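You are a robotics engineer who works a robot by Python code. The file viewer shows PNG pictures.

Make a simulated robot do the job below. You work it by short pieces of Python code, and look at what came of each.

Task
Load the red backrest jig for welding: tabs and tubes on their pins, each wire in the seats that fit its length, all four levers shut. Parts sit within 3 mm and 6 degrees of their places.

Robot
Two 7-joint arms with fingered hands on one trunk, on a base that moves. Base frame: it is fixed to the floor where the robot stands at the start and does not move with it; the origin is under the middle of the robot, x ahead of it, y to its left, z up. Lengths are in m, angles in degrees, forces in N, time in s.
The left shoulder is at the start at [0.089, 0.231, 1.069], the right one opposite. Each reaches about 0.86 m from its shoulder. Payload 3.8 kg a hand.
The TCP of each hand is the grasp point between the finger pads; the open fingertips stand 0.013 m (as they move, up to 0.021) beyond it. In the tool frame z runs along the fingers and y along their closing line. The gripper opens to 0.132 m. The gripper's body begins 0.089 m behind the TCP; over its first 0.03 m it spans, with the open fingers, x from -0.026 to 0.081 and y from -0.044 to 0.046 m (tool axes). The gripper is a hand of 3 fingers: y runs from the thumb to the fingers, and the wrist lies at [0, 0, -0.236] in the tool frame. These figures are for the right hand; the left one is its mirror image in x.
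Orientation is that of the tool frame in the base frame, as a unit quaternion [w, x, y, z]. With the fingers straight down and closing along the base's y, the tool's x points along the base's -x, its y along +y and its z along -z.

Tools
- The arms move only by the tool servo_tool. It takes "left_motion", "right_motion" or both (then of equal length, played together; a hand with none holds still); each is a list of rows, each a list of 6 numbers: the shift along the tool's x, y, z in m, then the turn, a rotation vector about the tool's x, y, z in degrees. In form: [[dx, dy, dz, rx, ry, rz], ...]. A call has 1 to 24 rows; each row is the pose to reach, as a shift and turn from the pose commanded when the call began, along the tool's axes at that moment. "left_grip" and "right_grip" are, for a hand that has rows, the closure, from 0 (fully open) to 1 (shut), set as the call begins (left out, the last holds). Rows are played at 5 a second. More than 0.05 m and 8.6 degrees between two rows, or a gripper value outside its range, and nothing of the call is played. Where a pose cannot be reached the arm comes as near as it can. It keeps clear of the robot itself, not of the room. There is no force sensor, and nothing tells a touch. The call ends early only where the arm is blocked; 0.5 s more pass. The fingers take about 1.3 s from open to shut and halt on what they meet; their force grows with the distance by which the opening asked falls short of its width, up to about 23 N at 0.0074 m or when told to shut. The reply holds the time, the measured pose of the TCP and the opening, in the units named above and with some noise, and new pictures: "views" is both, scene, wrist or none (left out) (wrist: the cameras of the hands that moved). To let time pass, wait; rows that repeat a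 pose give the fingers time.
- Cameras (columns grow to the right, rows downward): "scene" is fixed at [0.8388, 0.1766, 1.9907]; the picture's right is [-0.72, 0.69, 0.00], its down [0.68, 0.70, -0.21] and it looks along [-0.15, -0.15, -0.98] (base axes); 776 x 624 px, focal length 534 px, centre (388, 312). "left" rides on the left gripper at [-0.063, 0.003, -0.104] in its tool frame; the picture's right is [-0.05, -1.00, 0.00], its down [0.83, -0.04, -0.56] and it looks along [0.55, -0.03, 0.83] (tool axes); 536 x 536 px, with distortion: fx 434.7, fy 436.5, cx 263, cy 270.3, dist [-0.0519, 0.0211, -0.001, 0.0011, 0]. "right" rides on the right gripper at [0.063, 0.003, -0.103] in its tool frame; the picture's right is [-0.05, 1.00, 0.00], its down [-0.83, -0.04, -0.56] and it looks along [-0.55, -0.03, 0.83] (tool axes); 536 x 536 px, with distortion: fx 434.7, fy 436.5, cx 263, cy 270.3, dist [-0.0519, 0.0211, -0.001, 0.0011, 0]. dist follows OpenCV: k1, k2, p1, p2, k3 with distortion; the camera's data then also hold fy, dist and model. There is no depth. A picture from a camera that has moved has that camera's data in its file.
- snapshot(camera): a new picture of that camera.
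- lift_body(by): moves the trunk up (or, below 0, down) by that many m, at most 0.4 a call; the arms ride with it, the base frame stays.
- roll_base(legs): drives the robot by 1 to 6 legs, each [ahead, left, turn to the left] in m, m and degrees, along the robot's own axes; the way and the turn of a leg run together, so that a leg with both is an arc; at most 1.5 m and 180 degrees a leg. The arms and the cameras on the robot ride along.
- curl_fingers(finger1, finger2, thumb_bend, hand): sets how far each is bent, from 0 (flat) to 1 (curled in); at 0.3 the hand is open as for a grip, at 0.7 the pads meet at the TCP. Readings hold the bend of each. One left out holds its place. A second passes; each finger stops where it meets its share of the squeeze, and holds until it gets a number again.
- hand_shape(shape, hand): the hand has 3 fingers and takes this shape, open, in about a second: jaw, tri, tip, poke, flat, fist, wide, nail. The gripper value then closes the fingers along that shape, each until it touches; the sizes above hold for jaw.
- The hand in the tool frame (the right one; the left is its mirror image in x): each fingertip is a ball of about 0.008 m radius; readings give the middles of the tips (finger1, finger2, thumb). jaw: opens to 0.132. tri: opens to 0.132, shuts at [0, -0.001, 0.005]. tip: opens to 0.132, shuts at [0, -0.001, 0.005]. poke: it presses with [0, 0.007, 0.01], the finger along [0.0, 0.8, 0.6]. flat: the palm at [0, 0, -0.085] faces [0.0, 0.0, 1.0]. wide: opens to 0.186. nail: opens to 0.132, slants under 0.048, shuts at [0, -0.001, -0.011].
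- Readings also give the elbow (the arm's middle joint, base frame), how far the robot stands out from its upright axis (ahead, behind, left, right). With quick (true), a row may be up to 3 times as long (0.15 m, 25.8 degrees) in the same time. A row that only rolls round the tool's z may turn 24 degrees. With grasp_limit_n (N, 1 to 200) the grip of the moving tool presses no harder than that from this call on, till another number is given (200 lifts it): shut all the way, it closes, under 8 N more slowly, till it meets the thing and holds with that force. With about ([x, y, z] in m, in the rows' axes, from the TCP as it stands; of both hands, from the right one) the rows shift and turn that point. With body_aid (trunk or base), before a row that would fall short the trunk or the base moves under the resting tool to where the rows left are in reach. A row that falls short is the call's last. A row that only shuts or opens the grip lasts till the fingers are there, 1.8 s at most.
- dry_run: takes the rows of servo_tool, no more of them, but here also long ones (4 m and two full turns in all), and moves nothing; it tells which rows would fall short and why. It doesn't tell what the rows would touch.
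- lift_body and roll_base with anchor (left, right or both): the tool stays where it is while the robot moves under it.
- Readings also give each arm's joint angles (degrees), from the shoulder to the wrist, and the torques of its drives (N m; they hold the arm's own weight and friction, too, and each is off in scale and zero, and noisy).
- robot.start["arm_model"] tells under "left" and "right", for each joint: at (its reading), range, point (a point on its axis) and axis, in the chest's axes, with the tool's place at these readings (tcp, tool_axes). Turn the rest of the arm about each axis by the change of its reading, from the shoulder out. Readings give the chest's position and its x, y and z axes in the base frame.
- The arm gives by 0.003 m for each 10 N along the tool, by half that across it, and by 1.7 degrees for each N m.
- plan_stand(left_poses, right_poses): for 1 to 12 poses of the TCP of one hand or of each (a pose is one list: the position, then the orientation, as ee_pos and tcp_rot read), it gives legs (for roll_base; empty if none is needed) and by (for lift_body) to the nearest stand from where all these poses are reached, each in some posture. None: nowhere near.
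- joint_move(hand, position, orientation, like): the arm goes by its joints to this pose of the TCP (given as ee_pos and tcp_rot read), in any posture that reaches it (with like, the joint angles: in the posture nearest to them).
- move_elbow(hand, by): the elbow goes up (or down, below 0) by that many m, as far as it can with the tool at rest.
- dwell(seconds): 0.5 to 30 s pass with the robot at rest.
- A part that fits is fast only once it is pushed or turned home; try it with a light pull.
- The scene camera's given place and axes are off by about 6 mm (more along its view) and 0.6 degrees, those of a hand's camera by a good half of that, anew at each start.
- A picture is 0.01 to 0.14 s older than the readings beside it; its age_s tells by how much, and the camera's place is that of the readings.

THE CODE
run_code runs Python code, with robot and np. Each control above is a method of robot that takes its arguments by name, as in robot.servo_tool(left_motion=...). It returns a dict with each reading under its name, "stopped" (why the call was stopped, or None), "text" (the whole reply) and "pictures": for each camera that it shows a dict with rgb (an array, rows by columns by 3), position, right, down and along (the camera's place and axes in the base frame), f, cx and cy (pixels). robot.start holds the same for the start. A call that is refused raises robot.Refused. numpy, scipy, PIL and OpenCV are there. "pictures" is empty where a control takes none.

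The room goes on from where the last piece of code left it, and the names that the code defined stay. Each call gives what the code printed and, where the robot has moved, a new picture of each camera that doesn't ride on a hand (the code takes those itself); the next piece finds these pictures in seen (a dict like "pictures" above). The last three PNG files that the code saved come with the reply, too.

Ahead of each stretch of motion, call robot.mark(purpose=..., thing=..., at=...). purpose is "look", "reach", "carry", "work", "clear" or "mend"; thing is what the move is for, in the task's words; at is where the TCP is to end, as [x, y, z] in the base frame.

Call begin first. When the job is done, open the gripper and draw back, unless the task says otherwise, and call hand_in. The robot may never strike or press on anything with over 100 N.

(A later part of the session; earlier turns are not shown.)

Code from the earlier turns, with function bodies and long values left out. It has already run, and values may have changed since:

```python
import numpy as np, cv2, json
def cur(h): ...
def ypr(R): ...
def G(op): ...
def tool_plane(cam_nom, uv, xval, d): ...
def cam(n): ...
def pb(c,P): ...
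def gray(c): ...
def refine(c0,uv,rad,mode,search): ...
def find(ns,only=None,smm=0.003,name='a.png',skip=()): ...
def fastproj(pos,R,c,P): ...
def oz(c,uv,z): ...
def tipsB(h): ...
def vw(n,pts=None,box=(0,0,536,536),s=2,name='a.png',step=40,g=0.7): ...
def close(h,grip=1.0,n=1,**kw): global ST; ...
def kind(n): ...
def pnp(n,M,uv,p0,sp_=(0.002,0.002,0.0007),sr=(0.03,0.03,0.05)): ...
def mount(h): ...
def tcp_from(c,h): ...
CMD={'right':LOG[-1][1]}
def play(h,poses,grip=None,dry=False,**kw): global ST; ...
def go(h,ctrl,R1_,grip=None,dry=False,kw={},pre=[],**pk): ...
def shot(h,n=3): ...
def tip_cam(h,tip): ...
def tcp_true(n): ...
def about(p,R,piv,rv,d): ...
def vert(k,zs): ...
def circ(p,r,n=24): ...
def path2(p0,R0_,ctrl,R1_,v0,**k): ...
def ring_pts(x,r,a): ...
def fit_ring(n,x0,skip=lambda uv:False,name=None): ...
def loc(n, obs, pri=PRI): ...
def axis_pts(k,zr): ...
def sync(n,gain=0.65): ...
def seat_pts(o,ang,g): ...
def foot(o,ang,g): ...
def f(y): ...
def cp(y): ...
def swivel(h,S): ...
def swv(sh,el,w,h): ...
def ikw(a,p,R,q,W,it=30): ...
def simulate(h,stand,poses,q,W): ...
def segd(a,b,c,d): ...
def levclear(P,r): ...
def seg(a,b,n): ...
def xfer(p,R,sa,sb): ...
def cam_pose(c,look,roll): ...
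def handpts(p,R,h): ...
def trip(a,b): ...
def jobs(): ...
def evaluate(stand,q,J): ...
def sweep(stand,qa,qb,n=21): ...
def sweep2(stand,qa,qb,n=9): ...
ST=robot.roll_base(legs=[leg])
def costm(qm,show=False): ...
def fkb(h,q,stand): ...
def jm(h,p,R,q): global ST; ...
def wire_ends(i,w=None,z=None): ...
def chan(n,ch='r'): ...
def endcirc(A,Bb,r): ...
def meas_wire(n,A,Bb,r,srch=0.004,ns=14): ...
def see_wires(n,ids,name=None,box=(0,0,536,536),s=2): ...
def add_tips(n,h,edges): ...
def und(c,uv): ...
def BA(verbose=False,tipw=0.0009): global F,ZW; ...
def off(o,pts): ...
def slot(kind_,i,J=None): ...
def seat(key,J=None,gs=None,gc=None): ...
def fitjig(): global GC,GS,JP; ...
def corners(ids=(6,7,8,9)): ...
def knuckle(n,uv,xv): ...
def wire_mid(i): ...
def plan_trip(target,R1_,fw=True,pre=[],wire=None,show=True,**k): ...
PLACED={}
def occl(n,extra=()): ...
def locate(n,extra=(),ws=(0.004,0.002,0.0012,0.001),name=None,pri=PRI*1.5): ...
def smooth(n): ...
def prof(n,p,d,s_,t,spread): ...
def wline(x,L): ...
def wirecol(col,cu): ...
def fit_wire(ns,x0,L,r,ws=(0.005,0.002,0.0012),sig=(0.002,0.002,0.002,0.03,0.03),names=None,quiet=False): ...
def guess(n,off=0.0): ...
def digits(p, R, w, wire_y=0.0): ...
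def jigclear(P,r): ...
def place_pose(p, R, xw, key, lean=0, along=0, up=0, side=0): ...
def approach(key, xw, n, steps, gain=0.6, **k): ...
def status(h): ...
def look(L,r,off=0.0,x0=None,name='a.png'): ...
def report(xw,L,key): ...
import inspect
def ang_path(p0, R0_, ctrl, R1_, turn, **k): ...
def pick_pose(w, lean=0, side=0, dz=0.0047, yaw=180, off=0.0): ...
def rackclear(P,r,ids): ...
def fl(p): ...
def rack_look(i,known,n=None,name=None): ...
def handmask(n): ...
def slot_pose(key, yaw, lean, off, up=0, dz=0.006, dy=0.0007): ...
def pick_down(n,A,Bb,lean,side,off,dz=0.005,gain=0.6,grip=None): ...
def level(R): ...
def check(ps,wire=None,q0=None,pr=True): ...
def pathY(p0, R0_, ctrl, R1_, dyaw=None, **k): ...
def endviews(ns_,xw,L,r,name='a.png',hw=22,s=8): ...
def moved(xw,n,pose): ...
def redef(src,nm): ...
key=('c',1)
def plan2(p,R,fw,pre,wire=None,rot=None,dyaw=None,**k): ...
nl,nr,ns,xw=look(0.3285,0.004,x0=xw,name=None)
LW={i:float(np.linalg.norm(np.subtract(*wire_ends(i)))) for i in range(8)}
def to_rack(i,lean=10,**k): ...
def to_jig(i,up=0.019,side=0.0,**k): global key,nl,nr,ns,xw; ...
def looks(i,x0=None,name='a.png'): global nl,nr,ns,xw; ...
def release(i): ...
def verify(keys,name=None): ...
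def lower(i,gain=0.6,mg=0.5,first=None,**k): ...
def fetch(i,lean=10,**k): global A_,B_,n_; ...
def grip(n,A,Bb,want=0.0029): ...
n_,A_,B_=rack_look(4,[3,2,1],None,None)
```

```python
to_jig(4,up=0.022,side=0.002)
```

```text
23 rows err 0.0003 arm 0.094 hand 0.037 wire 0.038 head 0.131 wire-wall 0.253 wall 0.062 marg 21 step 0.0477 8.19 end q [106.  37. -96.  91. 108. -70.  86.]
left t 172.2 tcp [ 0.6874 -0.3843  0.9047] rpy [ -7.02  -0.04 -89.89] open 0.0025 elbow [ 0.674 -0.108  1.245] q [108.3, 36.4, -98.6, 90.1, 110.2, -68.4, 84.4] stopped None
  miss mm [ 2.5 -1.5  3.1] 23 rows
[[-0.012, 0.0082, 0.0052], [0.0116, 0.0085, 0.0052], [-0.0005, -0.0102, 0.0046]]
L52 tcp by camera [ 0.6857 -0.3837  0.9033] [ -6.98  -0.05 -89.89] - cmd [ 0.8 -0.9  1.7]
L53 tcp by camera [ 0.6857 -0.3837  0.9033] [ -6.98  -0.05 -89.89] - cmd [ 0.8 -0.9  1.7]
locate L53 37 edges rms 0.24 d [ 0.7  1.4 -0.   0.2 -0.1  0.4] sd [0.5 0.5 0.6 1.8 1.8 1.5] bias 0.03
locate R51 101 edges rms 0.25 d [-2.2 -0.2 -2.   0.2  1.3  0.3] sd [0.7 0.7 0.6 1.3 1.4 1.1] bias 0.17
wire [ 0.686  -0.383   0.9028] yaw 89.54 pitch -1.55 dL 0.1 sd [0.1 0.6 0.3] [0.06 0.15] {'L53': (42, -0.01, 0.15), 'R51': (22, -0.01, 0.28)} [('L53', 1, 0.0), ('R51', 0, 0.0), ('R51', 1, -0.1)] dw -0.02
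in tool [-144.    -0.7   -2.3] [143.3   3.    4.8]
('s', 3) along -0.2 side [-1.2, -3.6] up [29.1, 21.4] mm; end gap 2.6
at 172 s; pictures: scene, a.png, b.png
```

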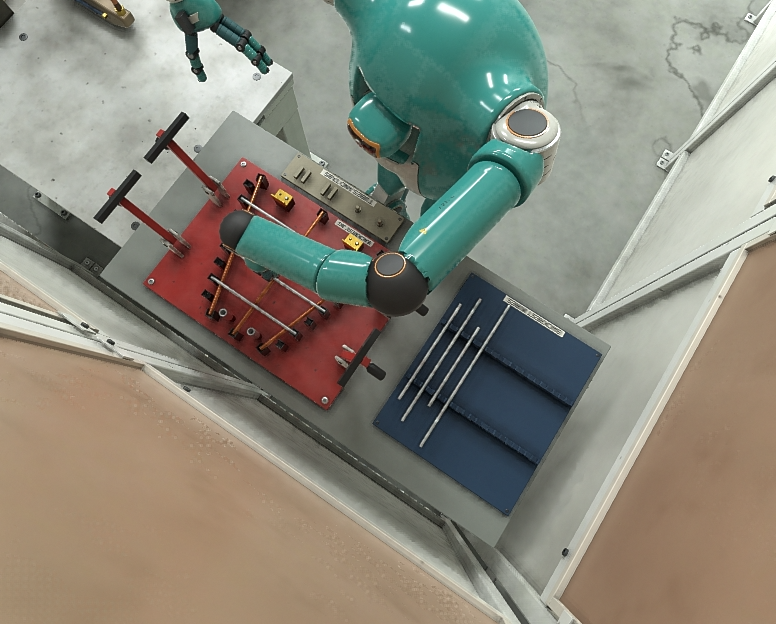

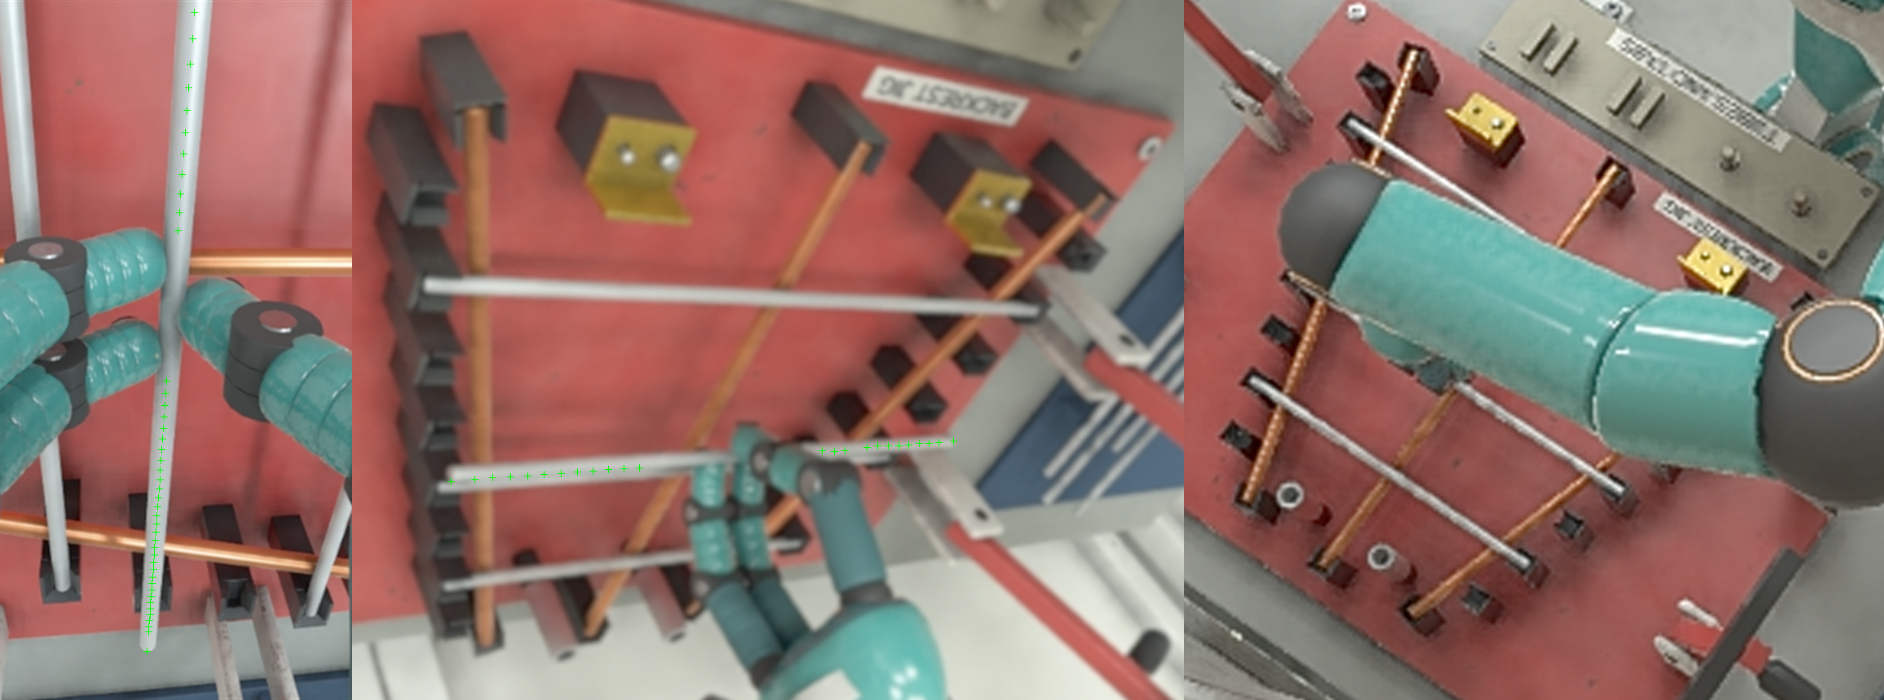

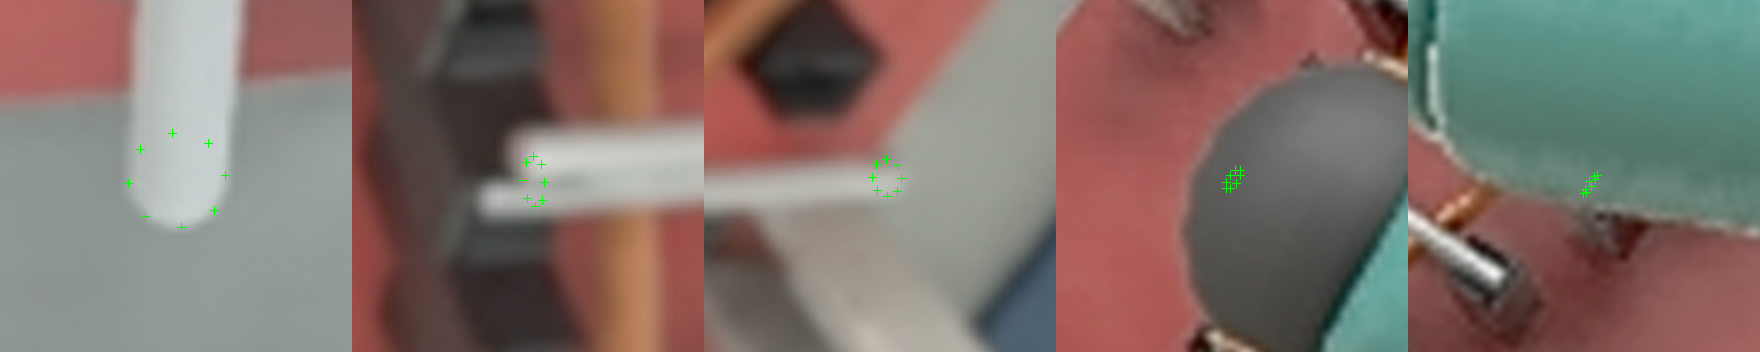

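```python
src=inspect.getsource(fit_wire)
src=src.replace("EX=[])","EX=[],PT=[])")
src=src.replace("                s_=np.arange(-ww,ww,0.1);pr=prof(n,p,nn,s_,t,(-1,0,1))","                if n[0]=='R' and any(np.linalg.norm(o_-p,axis=1).min()<2*rp+2.5 for o_ in OTH[n]): continue\n                s_=np.arange(-ww,ww,0.1);pr=prof(n,p,nn,s_,t,(-1,0,1))")
src=src.replace("    for w in ws:\n","    OTH={n:[pb(cs[n],seg(a_,b_,300)) for k_,(a_,b_,r_) in PLACED.items() if r_==r and np.linalg.norm(((a_+b_)/2-x[:3])[:2])>0.015] for n in ns if n[0]=='R'}\n    for w in ws:\n",1)
src=src.replace("            if det: return r_,re\n","            for n,e,uv in PT: re+=list(pb(cs[n],(A,Bb)[e])[0]-uv)\n            if det: return r_,re\n")
src=src.replace("and g[j]>8 and (","and g[j]>8 and not any(q_[:2]==(n,e) for q_ in PT) and (")
redef(src,'fit_wire3')
E=wline(xw,LW[4])[0];uv=pb(cam(nr),E)[0]+[-1.25,-3.5]
xw=fit_wire([nl,nr,ns],xw,LW[4],0.003,PT=[(nr,0,uv)],names='a.png');report(xw,LW[4],key);endviews([nl,nr,ns],xw,LW[4],0.003,'b.png')
p,R=tcp_true(nl);print([(R.T@(e-p)*1000).round(1) for e in wline(xw,LW[4])])
```

```text
wire [ 0.6857 -0.3833  0.901 ] yaw 89.4 pitch -0.74 dL -0.1 sd [0.1 0.5 0.4] [0.06 0.16] {'L53': (41, -0.01, 0.13), 'R51': (4, -0.0, 0.16)} [('L53', 1, 0.1), ('R51', 1, -0.1)] dw 0.05
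('s', 3) along -0.5 side [-0.5, -3.7] up [25.4, 21.7] mm; end gap 2.6
[array([-144.4,   -0.8,    1.6]), array([143.1,   3. ,   4.5])]
at 172 s; pictures: a.png, b.png
```

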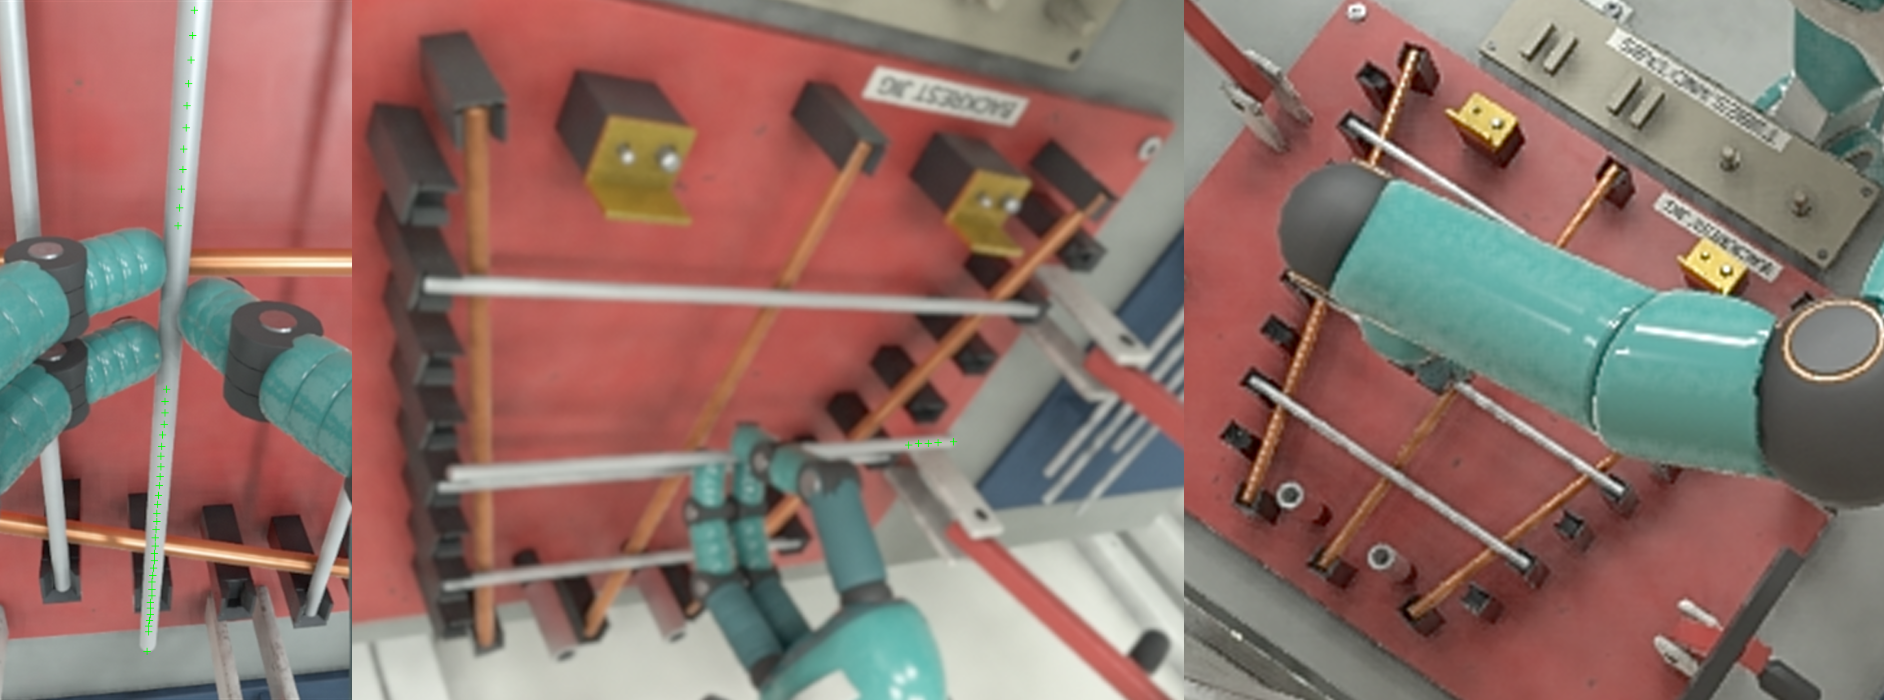

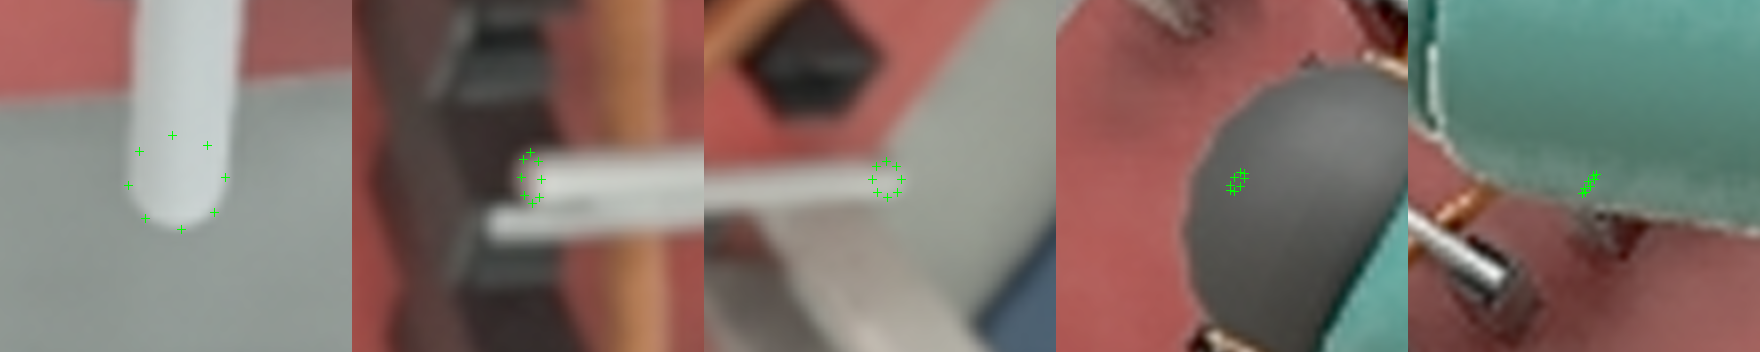

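```python
lower(4)
```

```text
lag [0.2 0.1 2.6] [-0.06 -0.01  0.09] move [ -2.1   0.5 -23.5] [0.74 0.   0.63]
up 0.0055 [(16.2, ('c', 1)), (6.8, ('c', 1)), (1.3, ('c', 1)), (0.8, ('c', 1))]
left t 173.3 tcp [ 0.683  -0.3829  0.8873] rpy [ -6.86   0.71 -89.36] open 0.0025 elbow [ 0.675 -0.11   1.237] q [107.0, 35.4, -99.5, 90.1, 108.7, -67.3, 86.0] stopped None
  miss mm [ 0.1 -0.7  1.1] 4 rows
[[-0.012, 0.0082, 0.0052], [0.0116, 0.0085, 0.0052], [-0.0005, -0.0102, 0.0046]]
L54 tcp by camera [ 0.6822 -0.3822  0.8868] [ -6.85   0.73 -89.32] - cmd [-0.7 -0.   0.7]
locate L54 35 edges rms 0.3 d [ 0.7  0.8  1.2  0.1 -0.  -0.7] sd [0.5 0.5 0.7 1.8 1.8 1.7] bias 0.09
locate R52 99 edges rms 0.25 d [-2.3 -0.3 -1.9  0.3  1.7  0.6] sd [0.8 0.7 0.6 1.3 1.5 1.1] bias 0.15
wire [ 0.6822 -0.3809  0.8836] yaw 90.04 pitch -0.14 dL -0.1 sd [0.1 0.6 0.3] [0.06 0.17] {'L54': (41, 0.02, 0.16), 'R52': (26, 0.05, 0.22)} [('L54', 1, 0.1), ('R52', 0, 0.1), ('R52', 1, -0.3)] dw 0.02
in tool [-143.7   -0.8    0.6] [143.7   3.    4.6]
('s', 3) along 1.9 side [1.4, 1.5] up [6.5, 5.8] mm; end gap 2.6
at 173 s; pictures: scene, a.png, b.png
```

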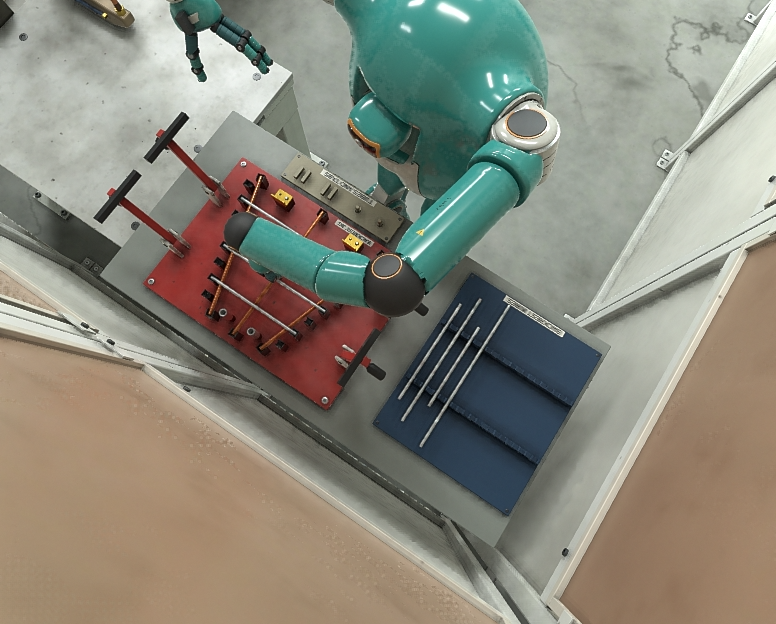

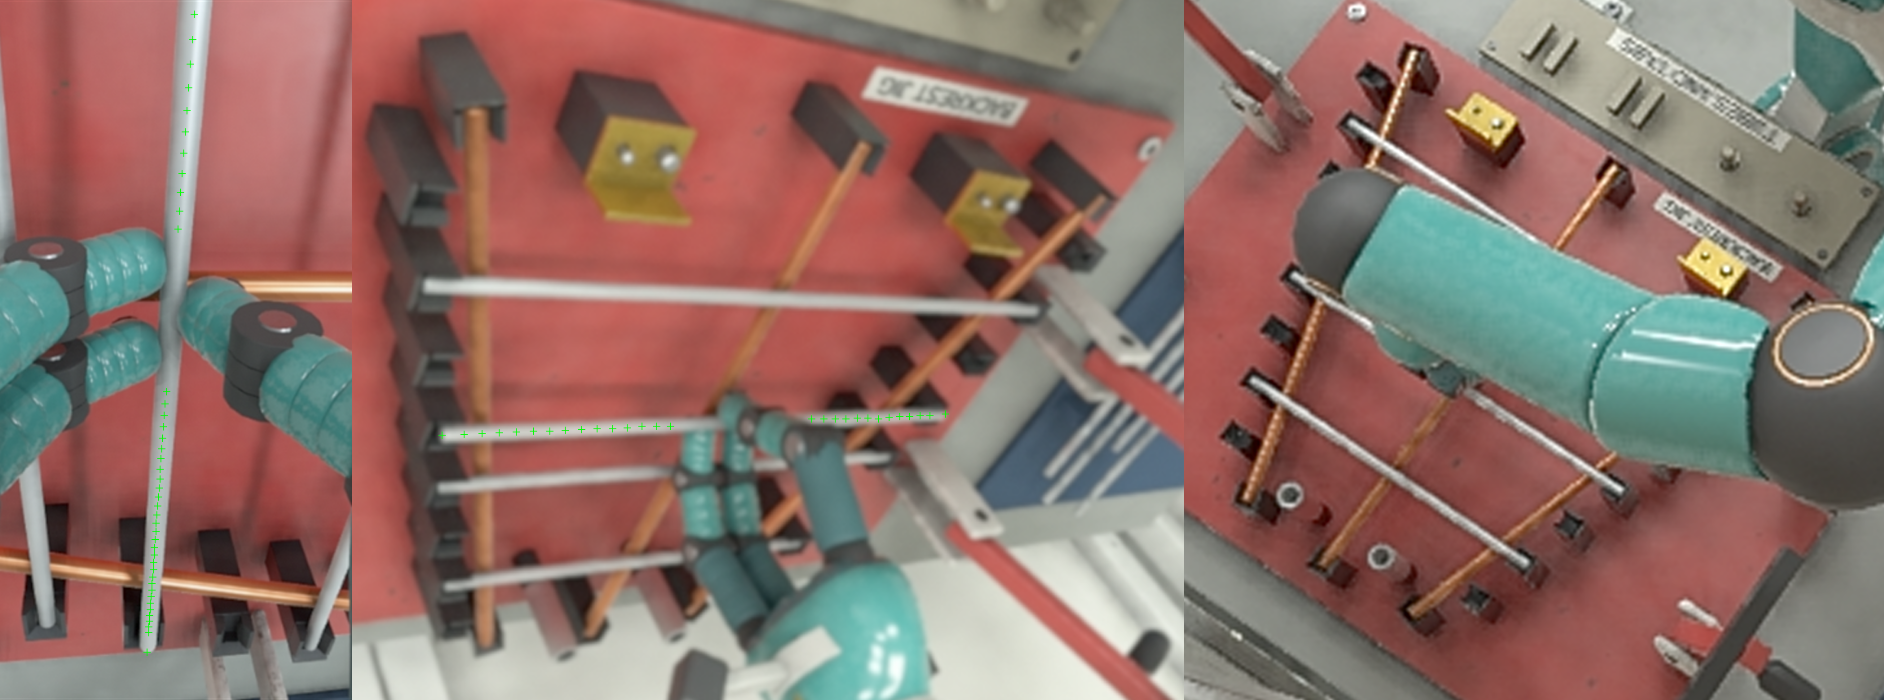

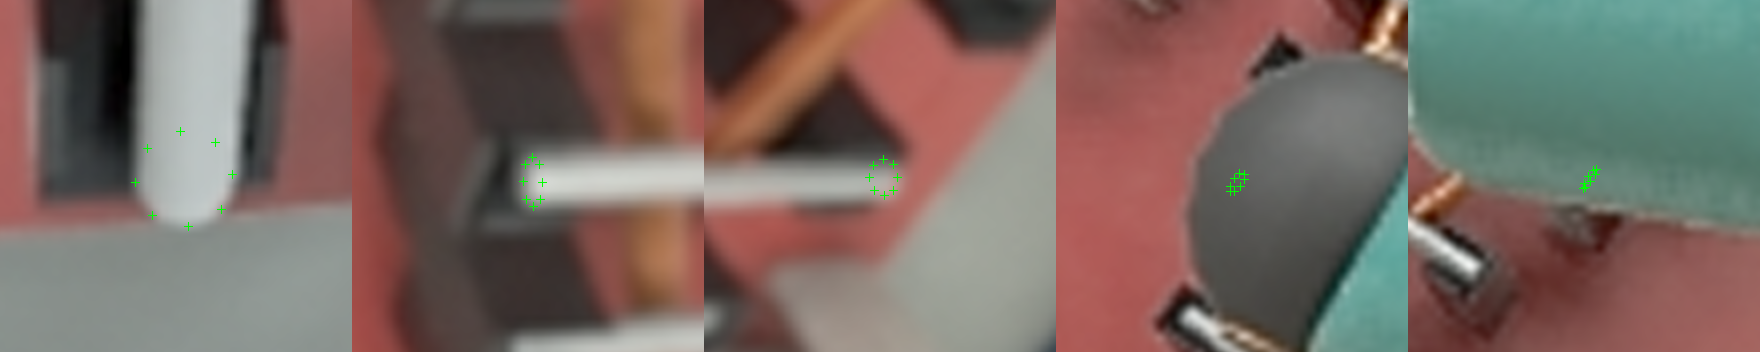

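```python
def release(i,shift=None):
    p0,R0_=CMD['left']
    robot.mark(purpose='clear',thing='steel wire in its seats',at=fl(p0-R0_[:,2]*0.02))
    if shift is None: close('left',G(0.0125),2)
    else: play('left',[(p0+np.array(shift),R0_)]*3,G(0.0125));print(ST['left_fingertips'])
    c_,ang,h_=slot(*key);looks(i,np.r_[c_+[0,0,0.003],np.radians(ang),0])
    PLACED[key]=(*wline(np.r_[c_+[0,0,0.003],np.radians(ang),0],LW[i]),0.003)
release(4,[0.0012,-0.0016,0])
```

```text
left t 174.5 tcp [ 0.6833 -0.3859  0.8865] rpy [ -6.86   0.71 -89.36] open 0.0105 elbow [ 0.673 -0.112  1.237] q [107.0, 35.0, -99.4, 89.6, 108.8, -67.5, 85.9] stopped None
  miss mm [-0.8 -2.1  0.3] 3 rows
[[-0.0122, 0.0142, 0.0063], [0.0119, 0.0128, 0.0051], [0.0, -0.015, 0.0039]]
L55 tcp by camera [ 0.6836 -0.3849  0.8864] [ -6.78   0.62 -89.39] - cmd [-0.5 -1.1  0.2]
locate L55 39 edges rms 0.26 d [ 2.   1.4  1.2 -0.2  0.5 -0.8] sd [0.5 0.5 0.6 1.9 1.9 1.7] bias 0.18
locate R53 99 edges rms 0.26 d [-2.2 -0.3 -1.9  0.3  1.6  0.6] sd [0.8 0.7 0.6 1.3 1.5 1.1] bias 0.16
wire [ 0.6835 -0.3837  0.8783] yaw 90.11 pitch -0.14 dL 0.1 sd [0.1 0.6 0.3] [0.06 0.17] {'L55': (50, 0.01, 0.15), 'R53': (26, 0.11, 0.24)} [('L55', 1, 0.1), ('R53', 0, -0.1), ('R53', 1, -0.4)] dw -0.04
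in tool [-144.3    1.4    6. ] [143.1   4.6   9.6]
('s', 3) along -0.9 side [-0.1, 0.4] up [1.1, 0.4] mm; end gap 2.6
at 174 s; pictures: scene, a.png, b.png
```

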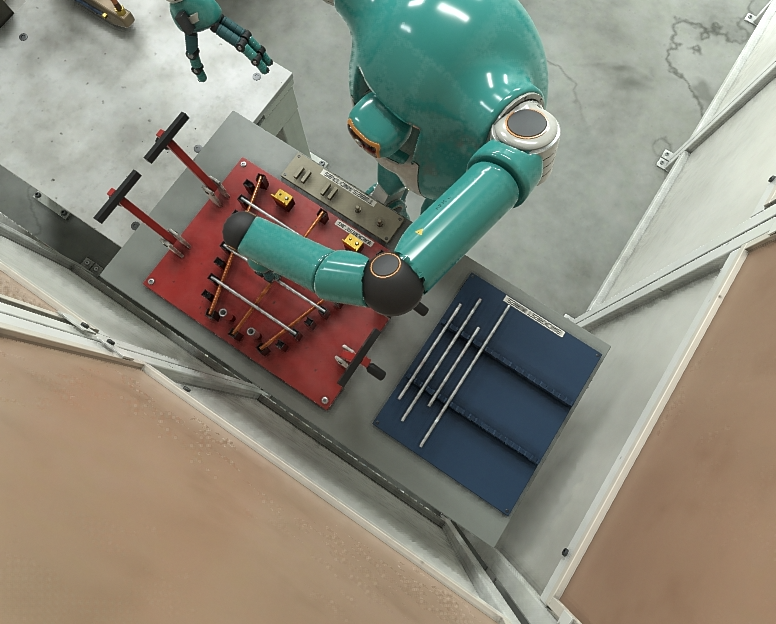

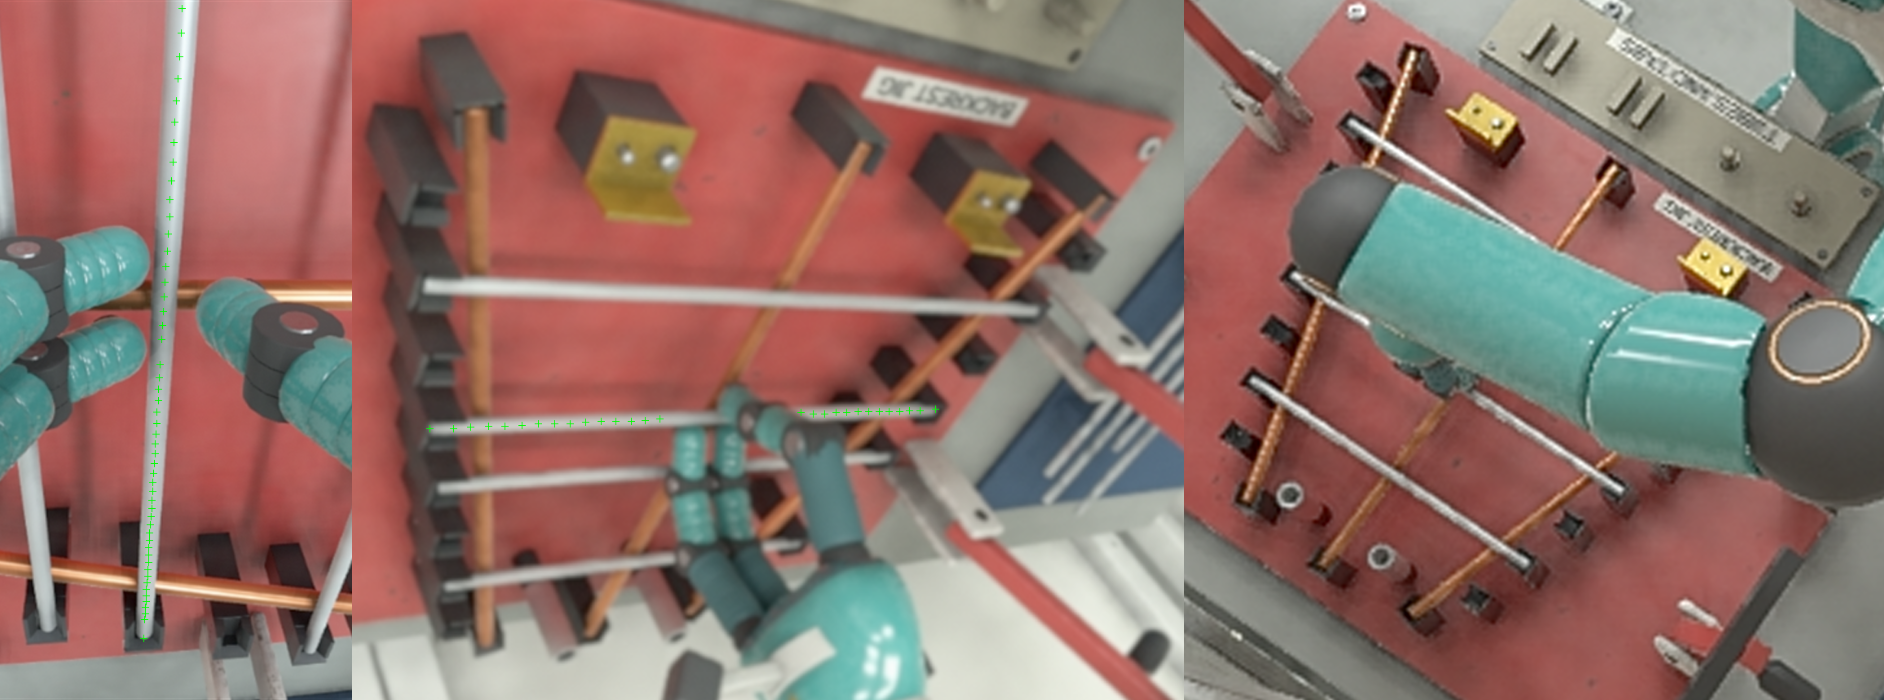

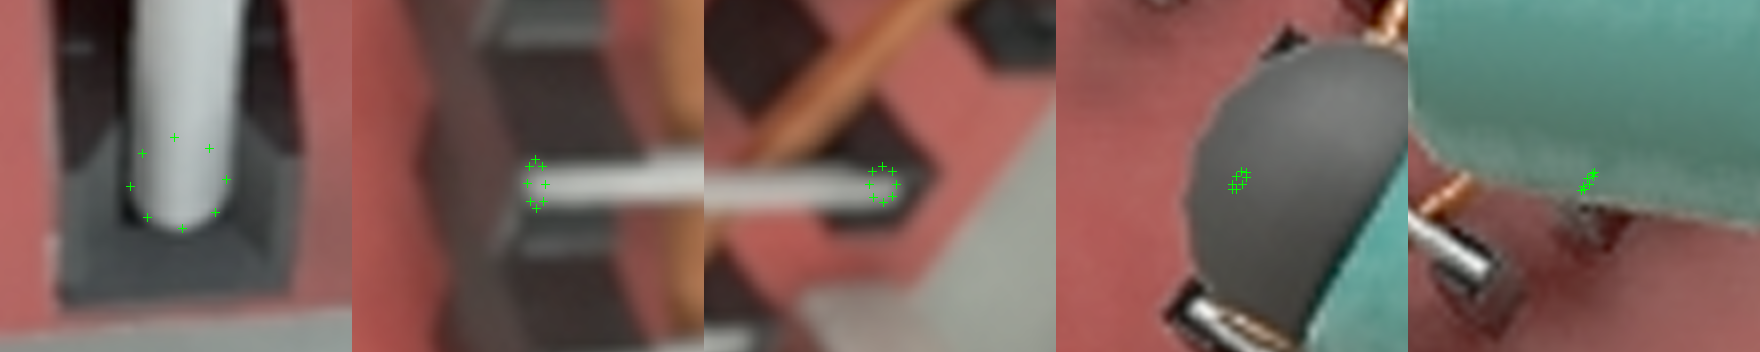

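```python
fetch(3)
p0,R0_=CMD['left'];p,R=slot_pose(('s',0),270,-7,0,0.023,dz=0.002,dy=0.001);p=p+[0.004,0,0]
ps=plan2(p,R,True,[(p0+[0,0,0.007],R0_)],(0,LW[3]),rot=(0.28,0.85),vmax=0.049,acc=0.02,vend=0.006,wmax=8.4)
pr,Rr=cur('right');RH=np.r_[handpts(pr,Rr,'right')[0],pr+np.array([[0,0.074,0],[0,-0.075,0],[0,0.075,-0.05],[0,-0.075,-0.05]])@Rr.T]
W=np.concatenate([seg(a+b@[-0.178,0,0],a+b@[0.178,0,0],25) for a,b in ps]);print('to right hand',np.linalg.norm(W[:,None]-RH,axis=2).min())
print('left hand u min',min((handpts(a,b,'left')[0][:,0]-handpts(a,b,'left')[1]).min() for a,b in ps))
```

```text
21 rows err 0.0002 arm 0.098 hand 0.036 wire 1 head 1 wire-wall 1 wall 0.062 marg 22 step 0.0476 8.18 end q [  92.  115. -112.  119.  103.  -51.  -62.]
left t 179.1 tcp [0.6615 0.0737 0.8734] rpy [  10.02   -0.18 -179.95] open 0.0116 elbow [0.442 0.228 1.271] q [89.8, 114.0, -110.4, 119.2, 103.7, -50.9, -61.2] stopped None
  miss mm [-0.3 -1.1 -1.8] 21 rows
L56 tcp by camera [0.6613 0.0729 0.8741] [   9.97   -0.2  -179.84] - cmd [-0.4 -1.9 -1.1]
L56 cam d [ 0.9  0.5 -0.  -0.6 -0.5  1.2] wire d [-0.   0.3 -0. ] others [-0.2 -0.  -0.  -0.2  0.2 -0.   0.   0.   0. ] {3: (23, 0.13), 2: (24, 0.53), 1: (20, 0.31)} [0.1]
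 wire in tool [-177.4   -0.7   22.5] [177.6  -0.5  21.5]
lag [-0.  -1.  -0.9] move [  0.   -1.9 -19. ] [-0.05 -0.14 -0.  ]
left t 180.2 tcp [0.6616 0.0709 0.8559] rpy [  10.02   -0.18 -179.95] open 0.0116 elbow [0.453 0.23  1.268] q [87.8, 111.5, -111.6, 118.3, 102.5, -47.3, -60.5] stopped None
  miss mm [-0.2 -1.   0.6] 4 rows
L57 tcp by camera [0.6614 0.0703 0.8554] [  10.07   -0.02 -179.96] - cmd [-0.4 -1.6  0.2]
L57 cam d [ 1.4  1.1  0.1 -0.3  0.4 -0.2] wire d [ 0.   0.3 -0. ] others [ 0.   0.  -0.1 -0.  -0.2  0.   0.   0.   0. ] {3: (22, 0.22), 2: (22, 0.45), 1: (13, 0.47)} [0.1]
 wire in tool [-178.1    0.6    3.4] [177.    0.5   3.3]
23 rows err 0.0003 arm 0.112 hand 0.037 wire 0.034 head 0.094 wire-wall 0.282 wall 0.063 marg 22 step 0.0479 8.23 end q [ 112.   35. -100.  110.  105.  -62.  106.]
to right hand 0.16373768440533595
left hand u min 0.526907024065185
at 180 s; pictures: scene, a.png
```

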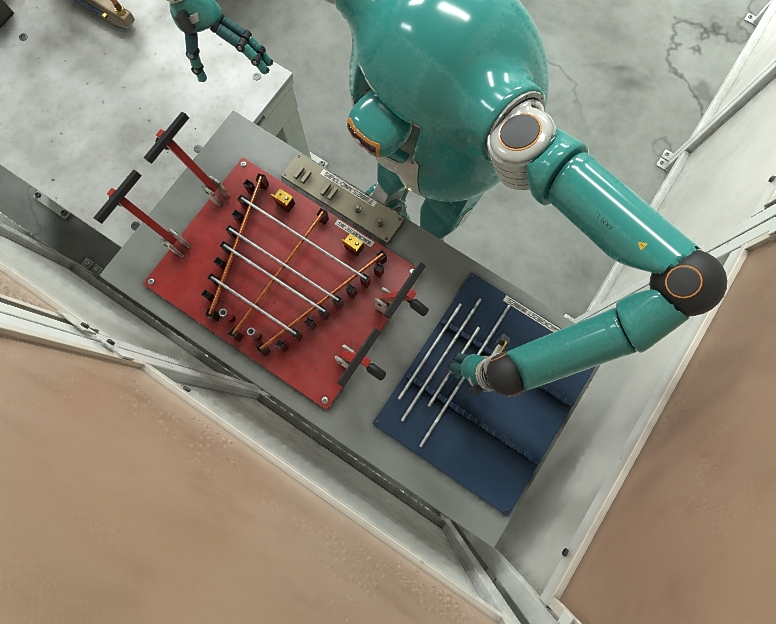

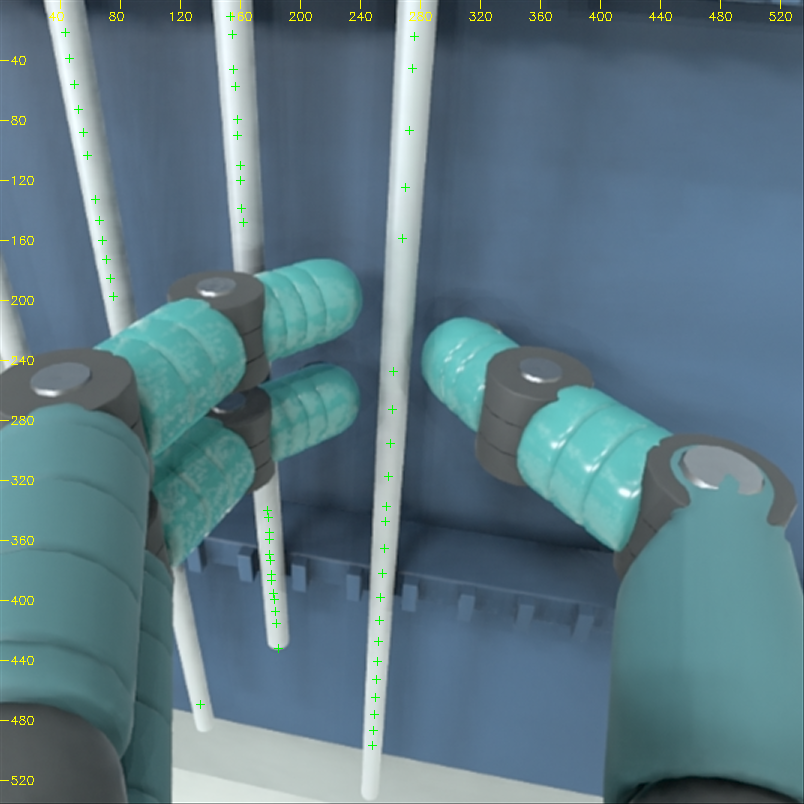

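```python
grip(n_,A_,B_,0.0028)
to_jig(3,up=0.025,side=0.004)
```

```text
left t 181.6 tcp [0.6622 0.0721 0.8542] rpy [  10.04   -0.07 -179.94] open 0.0005 elbow [0.455 0.228 1.269] q [87.7, 111.4, -111.6, 118.3, 102.5, -47.2, -60.5] stopped None
  miss mm [ 0.4  0.3 -0.6] 3 rows
[[-0.0121, 0.0074, 0.0059], [0.0114, 0.0084, 0.0057], [-0.0004, -0.0092, 0.0044]] 0.0005
23 rows err 0.0003 arm 0.113 hand 0.037 wire 0.034 head 0.094 wire-wall 0.282 wall 0.063 marg 22 step 0.0479 8.22 end q [112.  35. -99. 110. 105. -62. 106.]
Traceback (most recent call last):
  File "code143", line 2, in <module>
    to_jig(3,up=0.025,side=0.004)
    ~~~~~~^^^^^^^^^^^^^^^^^^^^^^^
  File "code121", line 5, in to_jig
    ps=plan2(p,R,True,[(p0+[0,0,0.007],R0_)],(0,LW[i]),**pk);assert len(ps)<=24 and 0.001<ST['left_opening']<0.006
                                                                    ^^^^^^^^^^^^^^^^^^^^^^^^^^^^^^^^^^^^^^^^^^^^^^
AssertionError
at 182 s; pictures: scene
```

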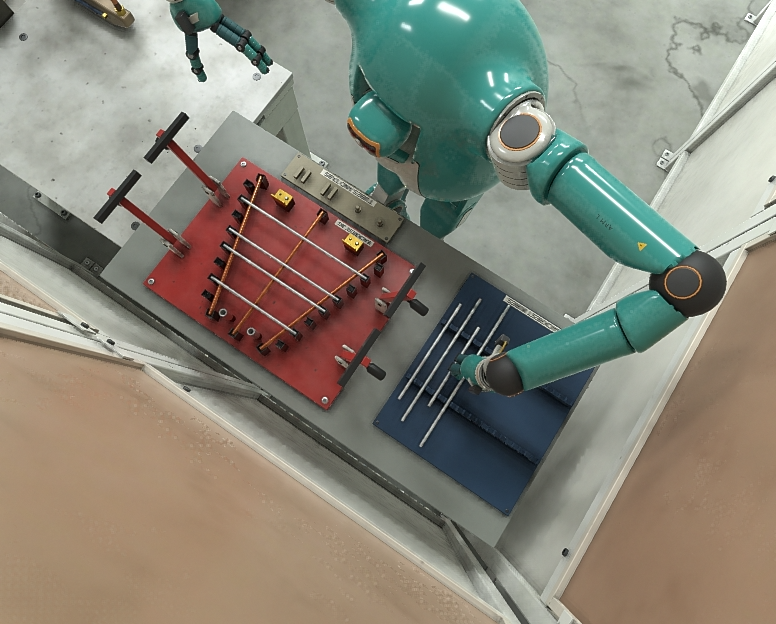

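```python
n_,A_,B_=rack_look(3,[2,1,0],None,None)
vw(n_,box=(100,100,420,536),s=2.4,name='b.png')
```

```text
L58 tcp by camera [0.6628 0.0708 0.8545] [  10.02   -0.2  -179.96] - cmd [ 1.  -1.  -0.2]
L58 cam d [ 0.8  0.7 -0.  -0.   0.5 -0.4] wire d [-0.5  0.2  0. ] others [-0.1  0.1 -0.1  0.1 -0.2  0.   0.   0.   0. ] {3: (20, 0.13), 2: (21, 0.44), 1: (15, 0.31)} [0.1]
 wire in tool [-179.     1.1    3.2] [176.    0.8   1.8]
at 182 s; pictures: b.png
```

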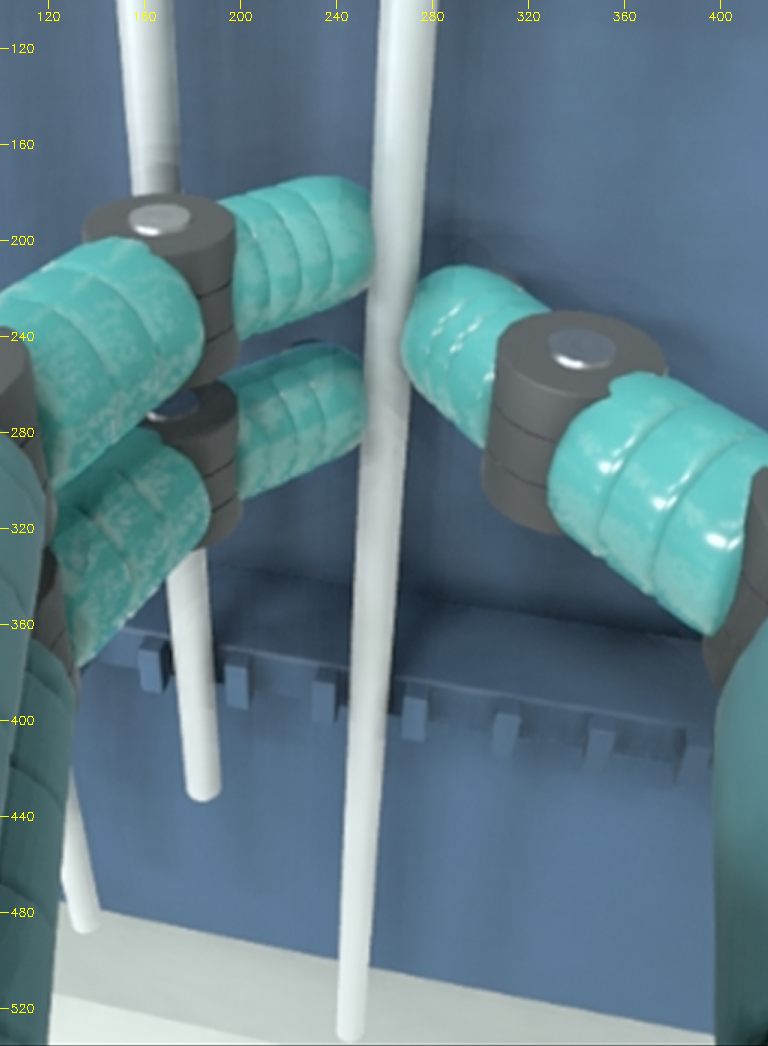

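```python
redef(inspect.getsource(to_jig).replace("0.001<ST['left_opening']<0.006","ST['left_opening']<0.006 and ST['left_fingertips'][0][1]>0.006"),'to_jig2')
to_jig(3,up=0.025,side=0.004)
```

```text
23 rows err 0.0003 arm 0.113 hand 0.037 wire 0.034 head 0.094 wire-wall 0.282 wall 0.063 marg 22 step 0.0479 8.22 end q [112.  35. -99. 110. 105. -62. 106.]
left t 186.7 tcp [ 0.5811 -0.3837  0.9049] rpy [ -7.18  -0.05 -90.3 ] open 0.0003 elbow [ 0.662 -0.121  1.276] q [114.2, 35.0, -102.0, 109.4, 107.4, -59.6, 103.8] stopped None
  miss mm [ 2.  -0.8  0.3] 23 rows
[[-0.0121, 0.0074, 0.0059], [0.0114, 0.0084, 0.0057], [-0.0004, -0.0092, 0.0044]]
L59 tcp by camera [ 0.5798 -0.3835  0.9064] [ -7.03  -0.19 -90.2 ] - cmd [ 0.7 -0.7  1.8]
L60 tcp by camera [ 0.5798 -0.3835  0.9064] [ -7.03  -0.19 -90.2 ] - cmd [ 0.7 -0.7  1.8]
locate L60 37 edges rms 0.47 d [ -3.1   0.6   3.2  -1.1   5.2 -19.9] sd [0.9 0.5 0.5 2.  4.5 2.7] bias 0.32
locate R54 95 edges rms 0.29 d [-2.3 -0.3 -1.9  0.5  1.6  0.5] sd [0.8 0.7 0.6 1.2 1.5 1.2] bias 0.17
wire [ 0.583  -0.3821  0.9034] yaw 89.93 pitch 0.02 dL 0.1 sd [0.4 1.7 2.4] [0.15 0.92] {'L60': (40, 0.03, 0.18), 'R54': (5, -0.1, 0.36), 'S36': (1, -0.12, 0.0)} [('R54', 1, -0.2)] dw -0.13
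in tool [-178.6   -1.9    0.7] [176.3   4.    0.1]
('s', 0) along 0.7 side [-6.8, -7.4] up [25.8, 26.0] mm; end gap 2.7
at 187 s; pictures: scene, a.png, b.png
```

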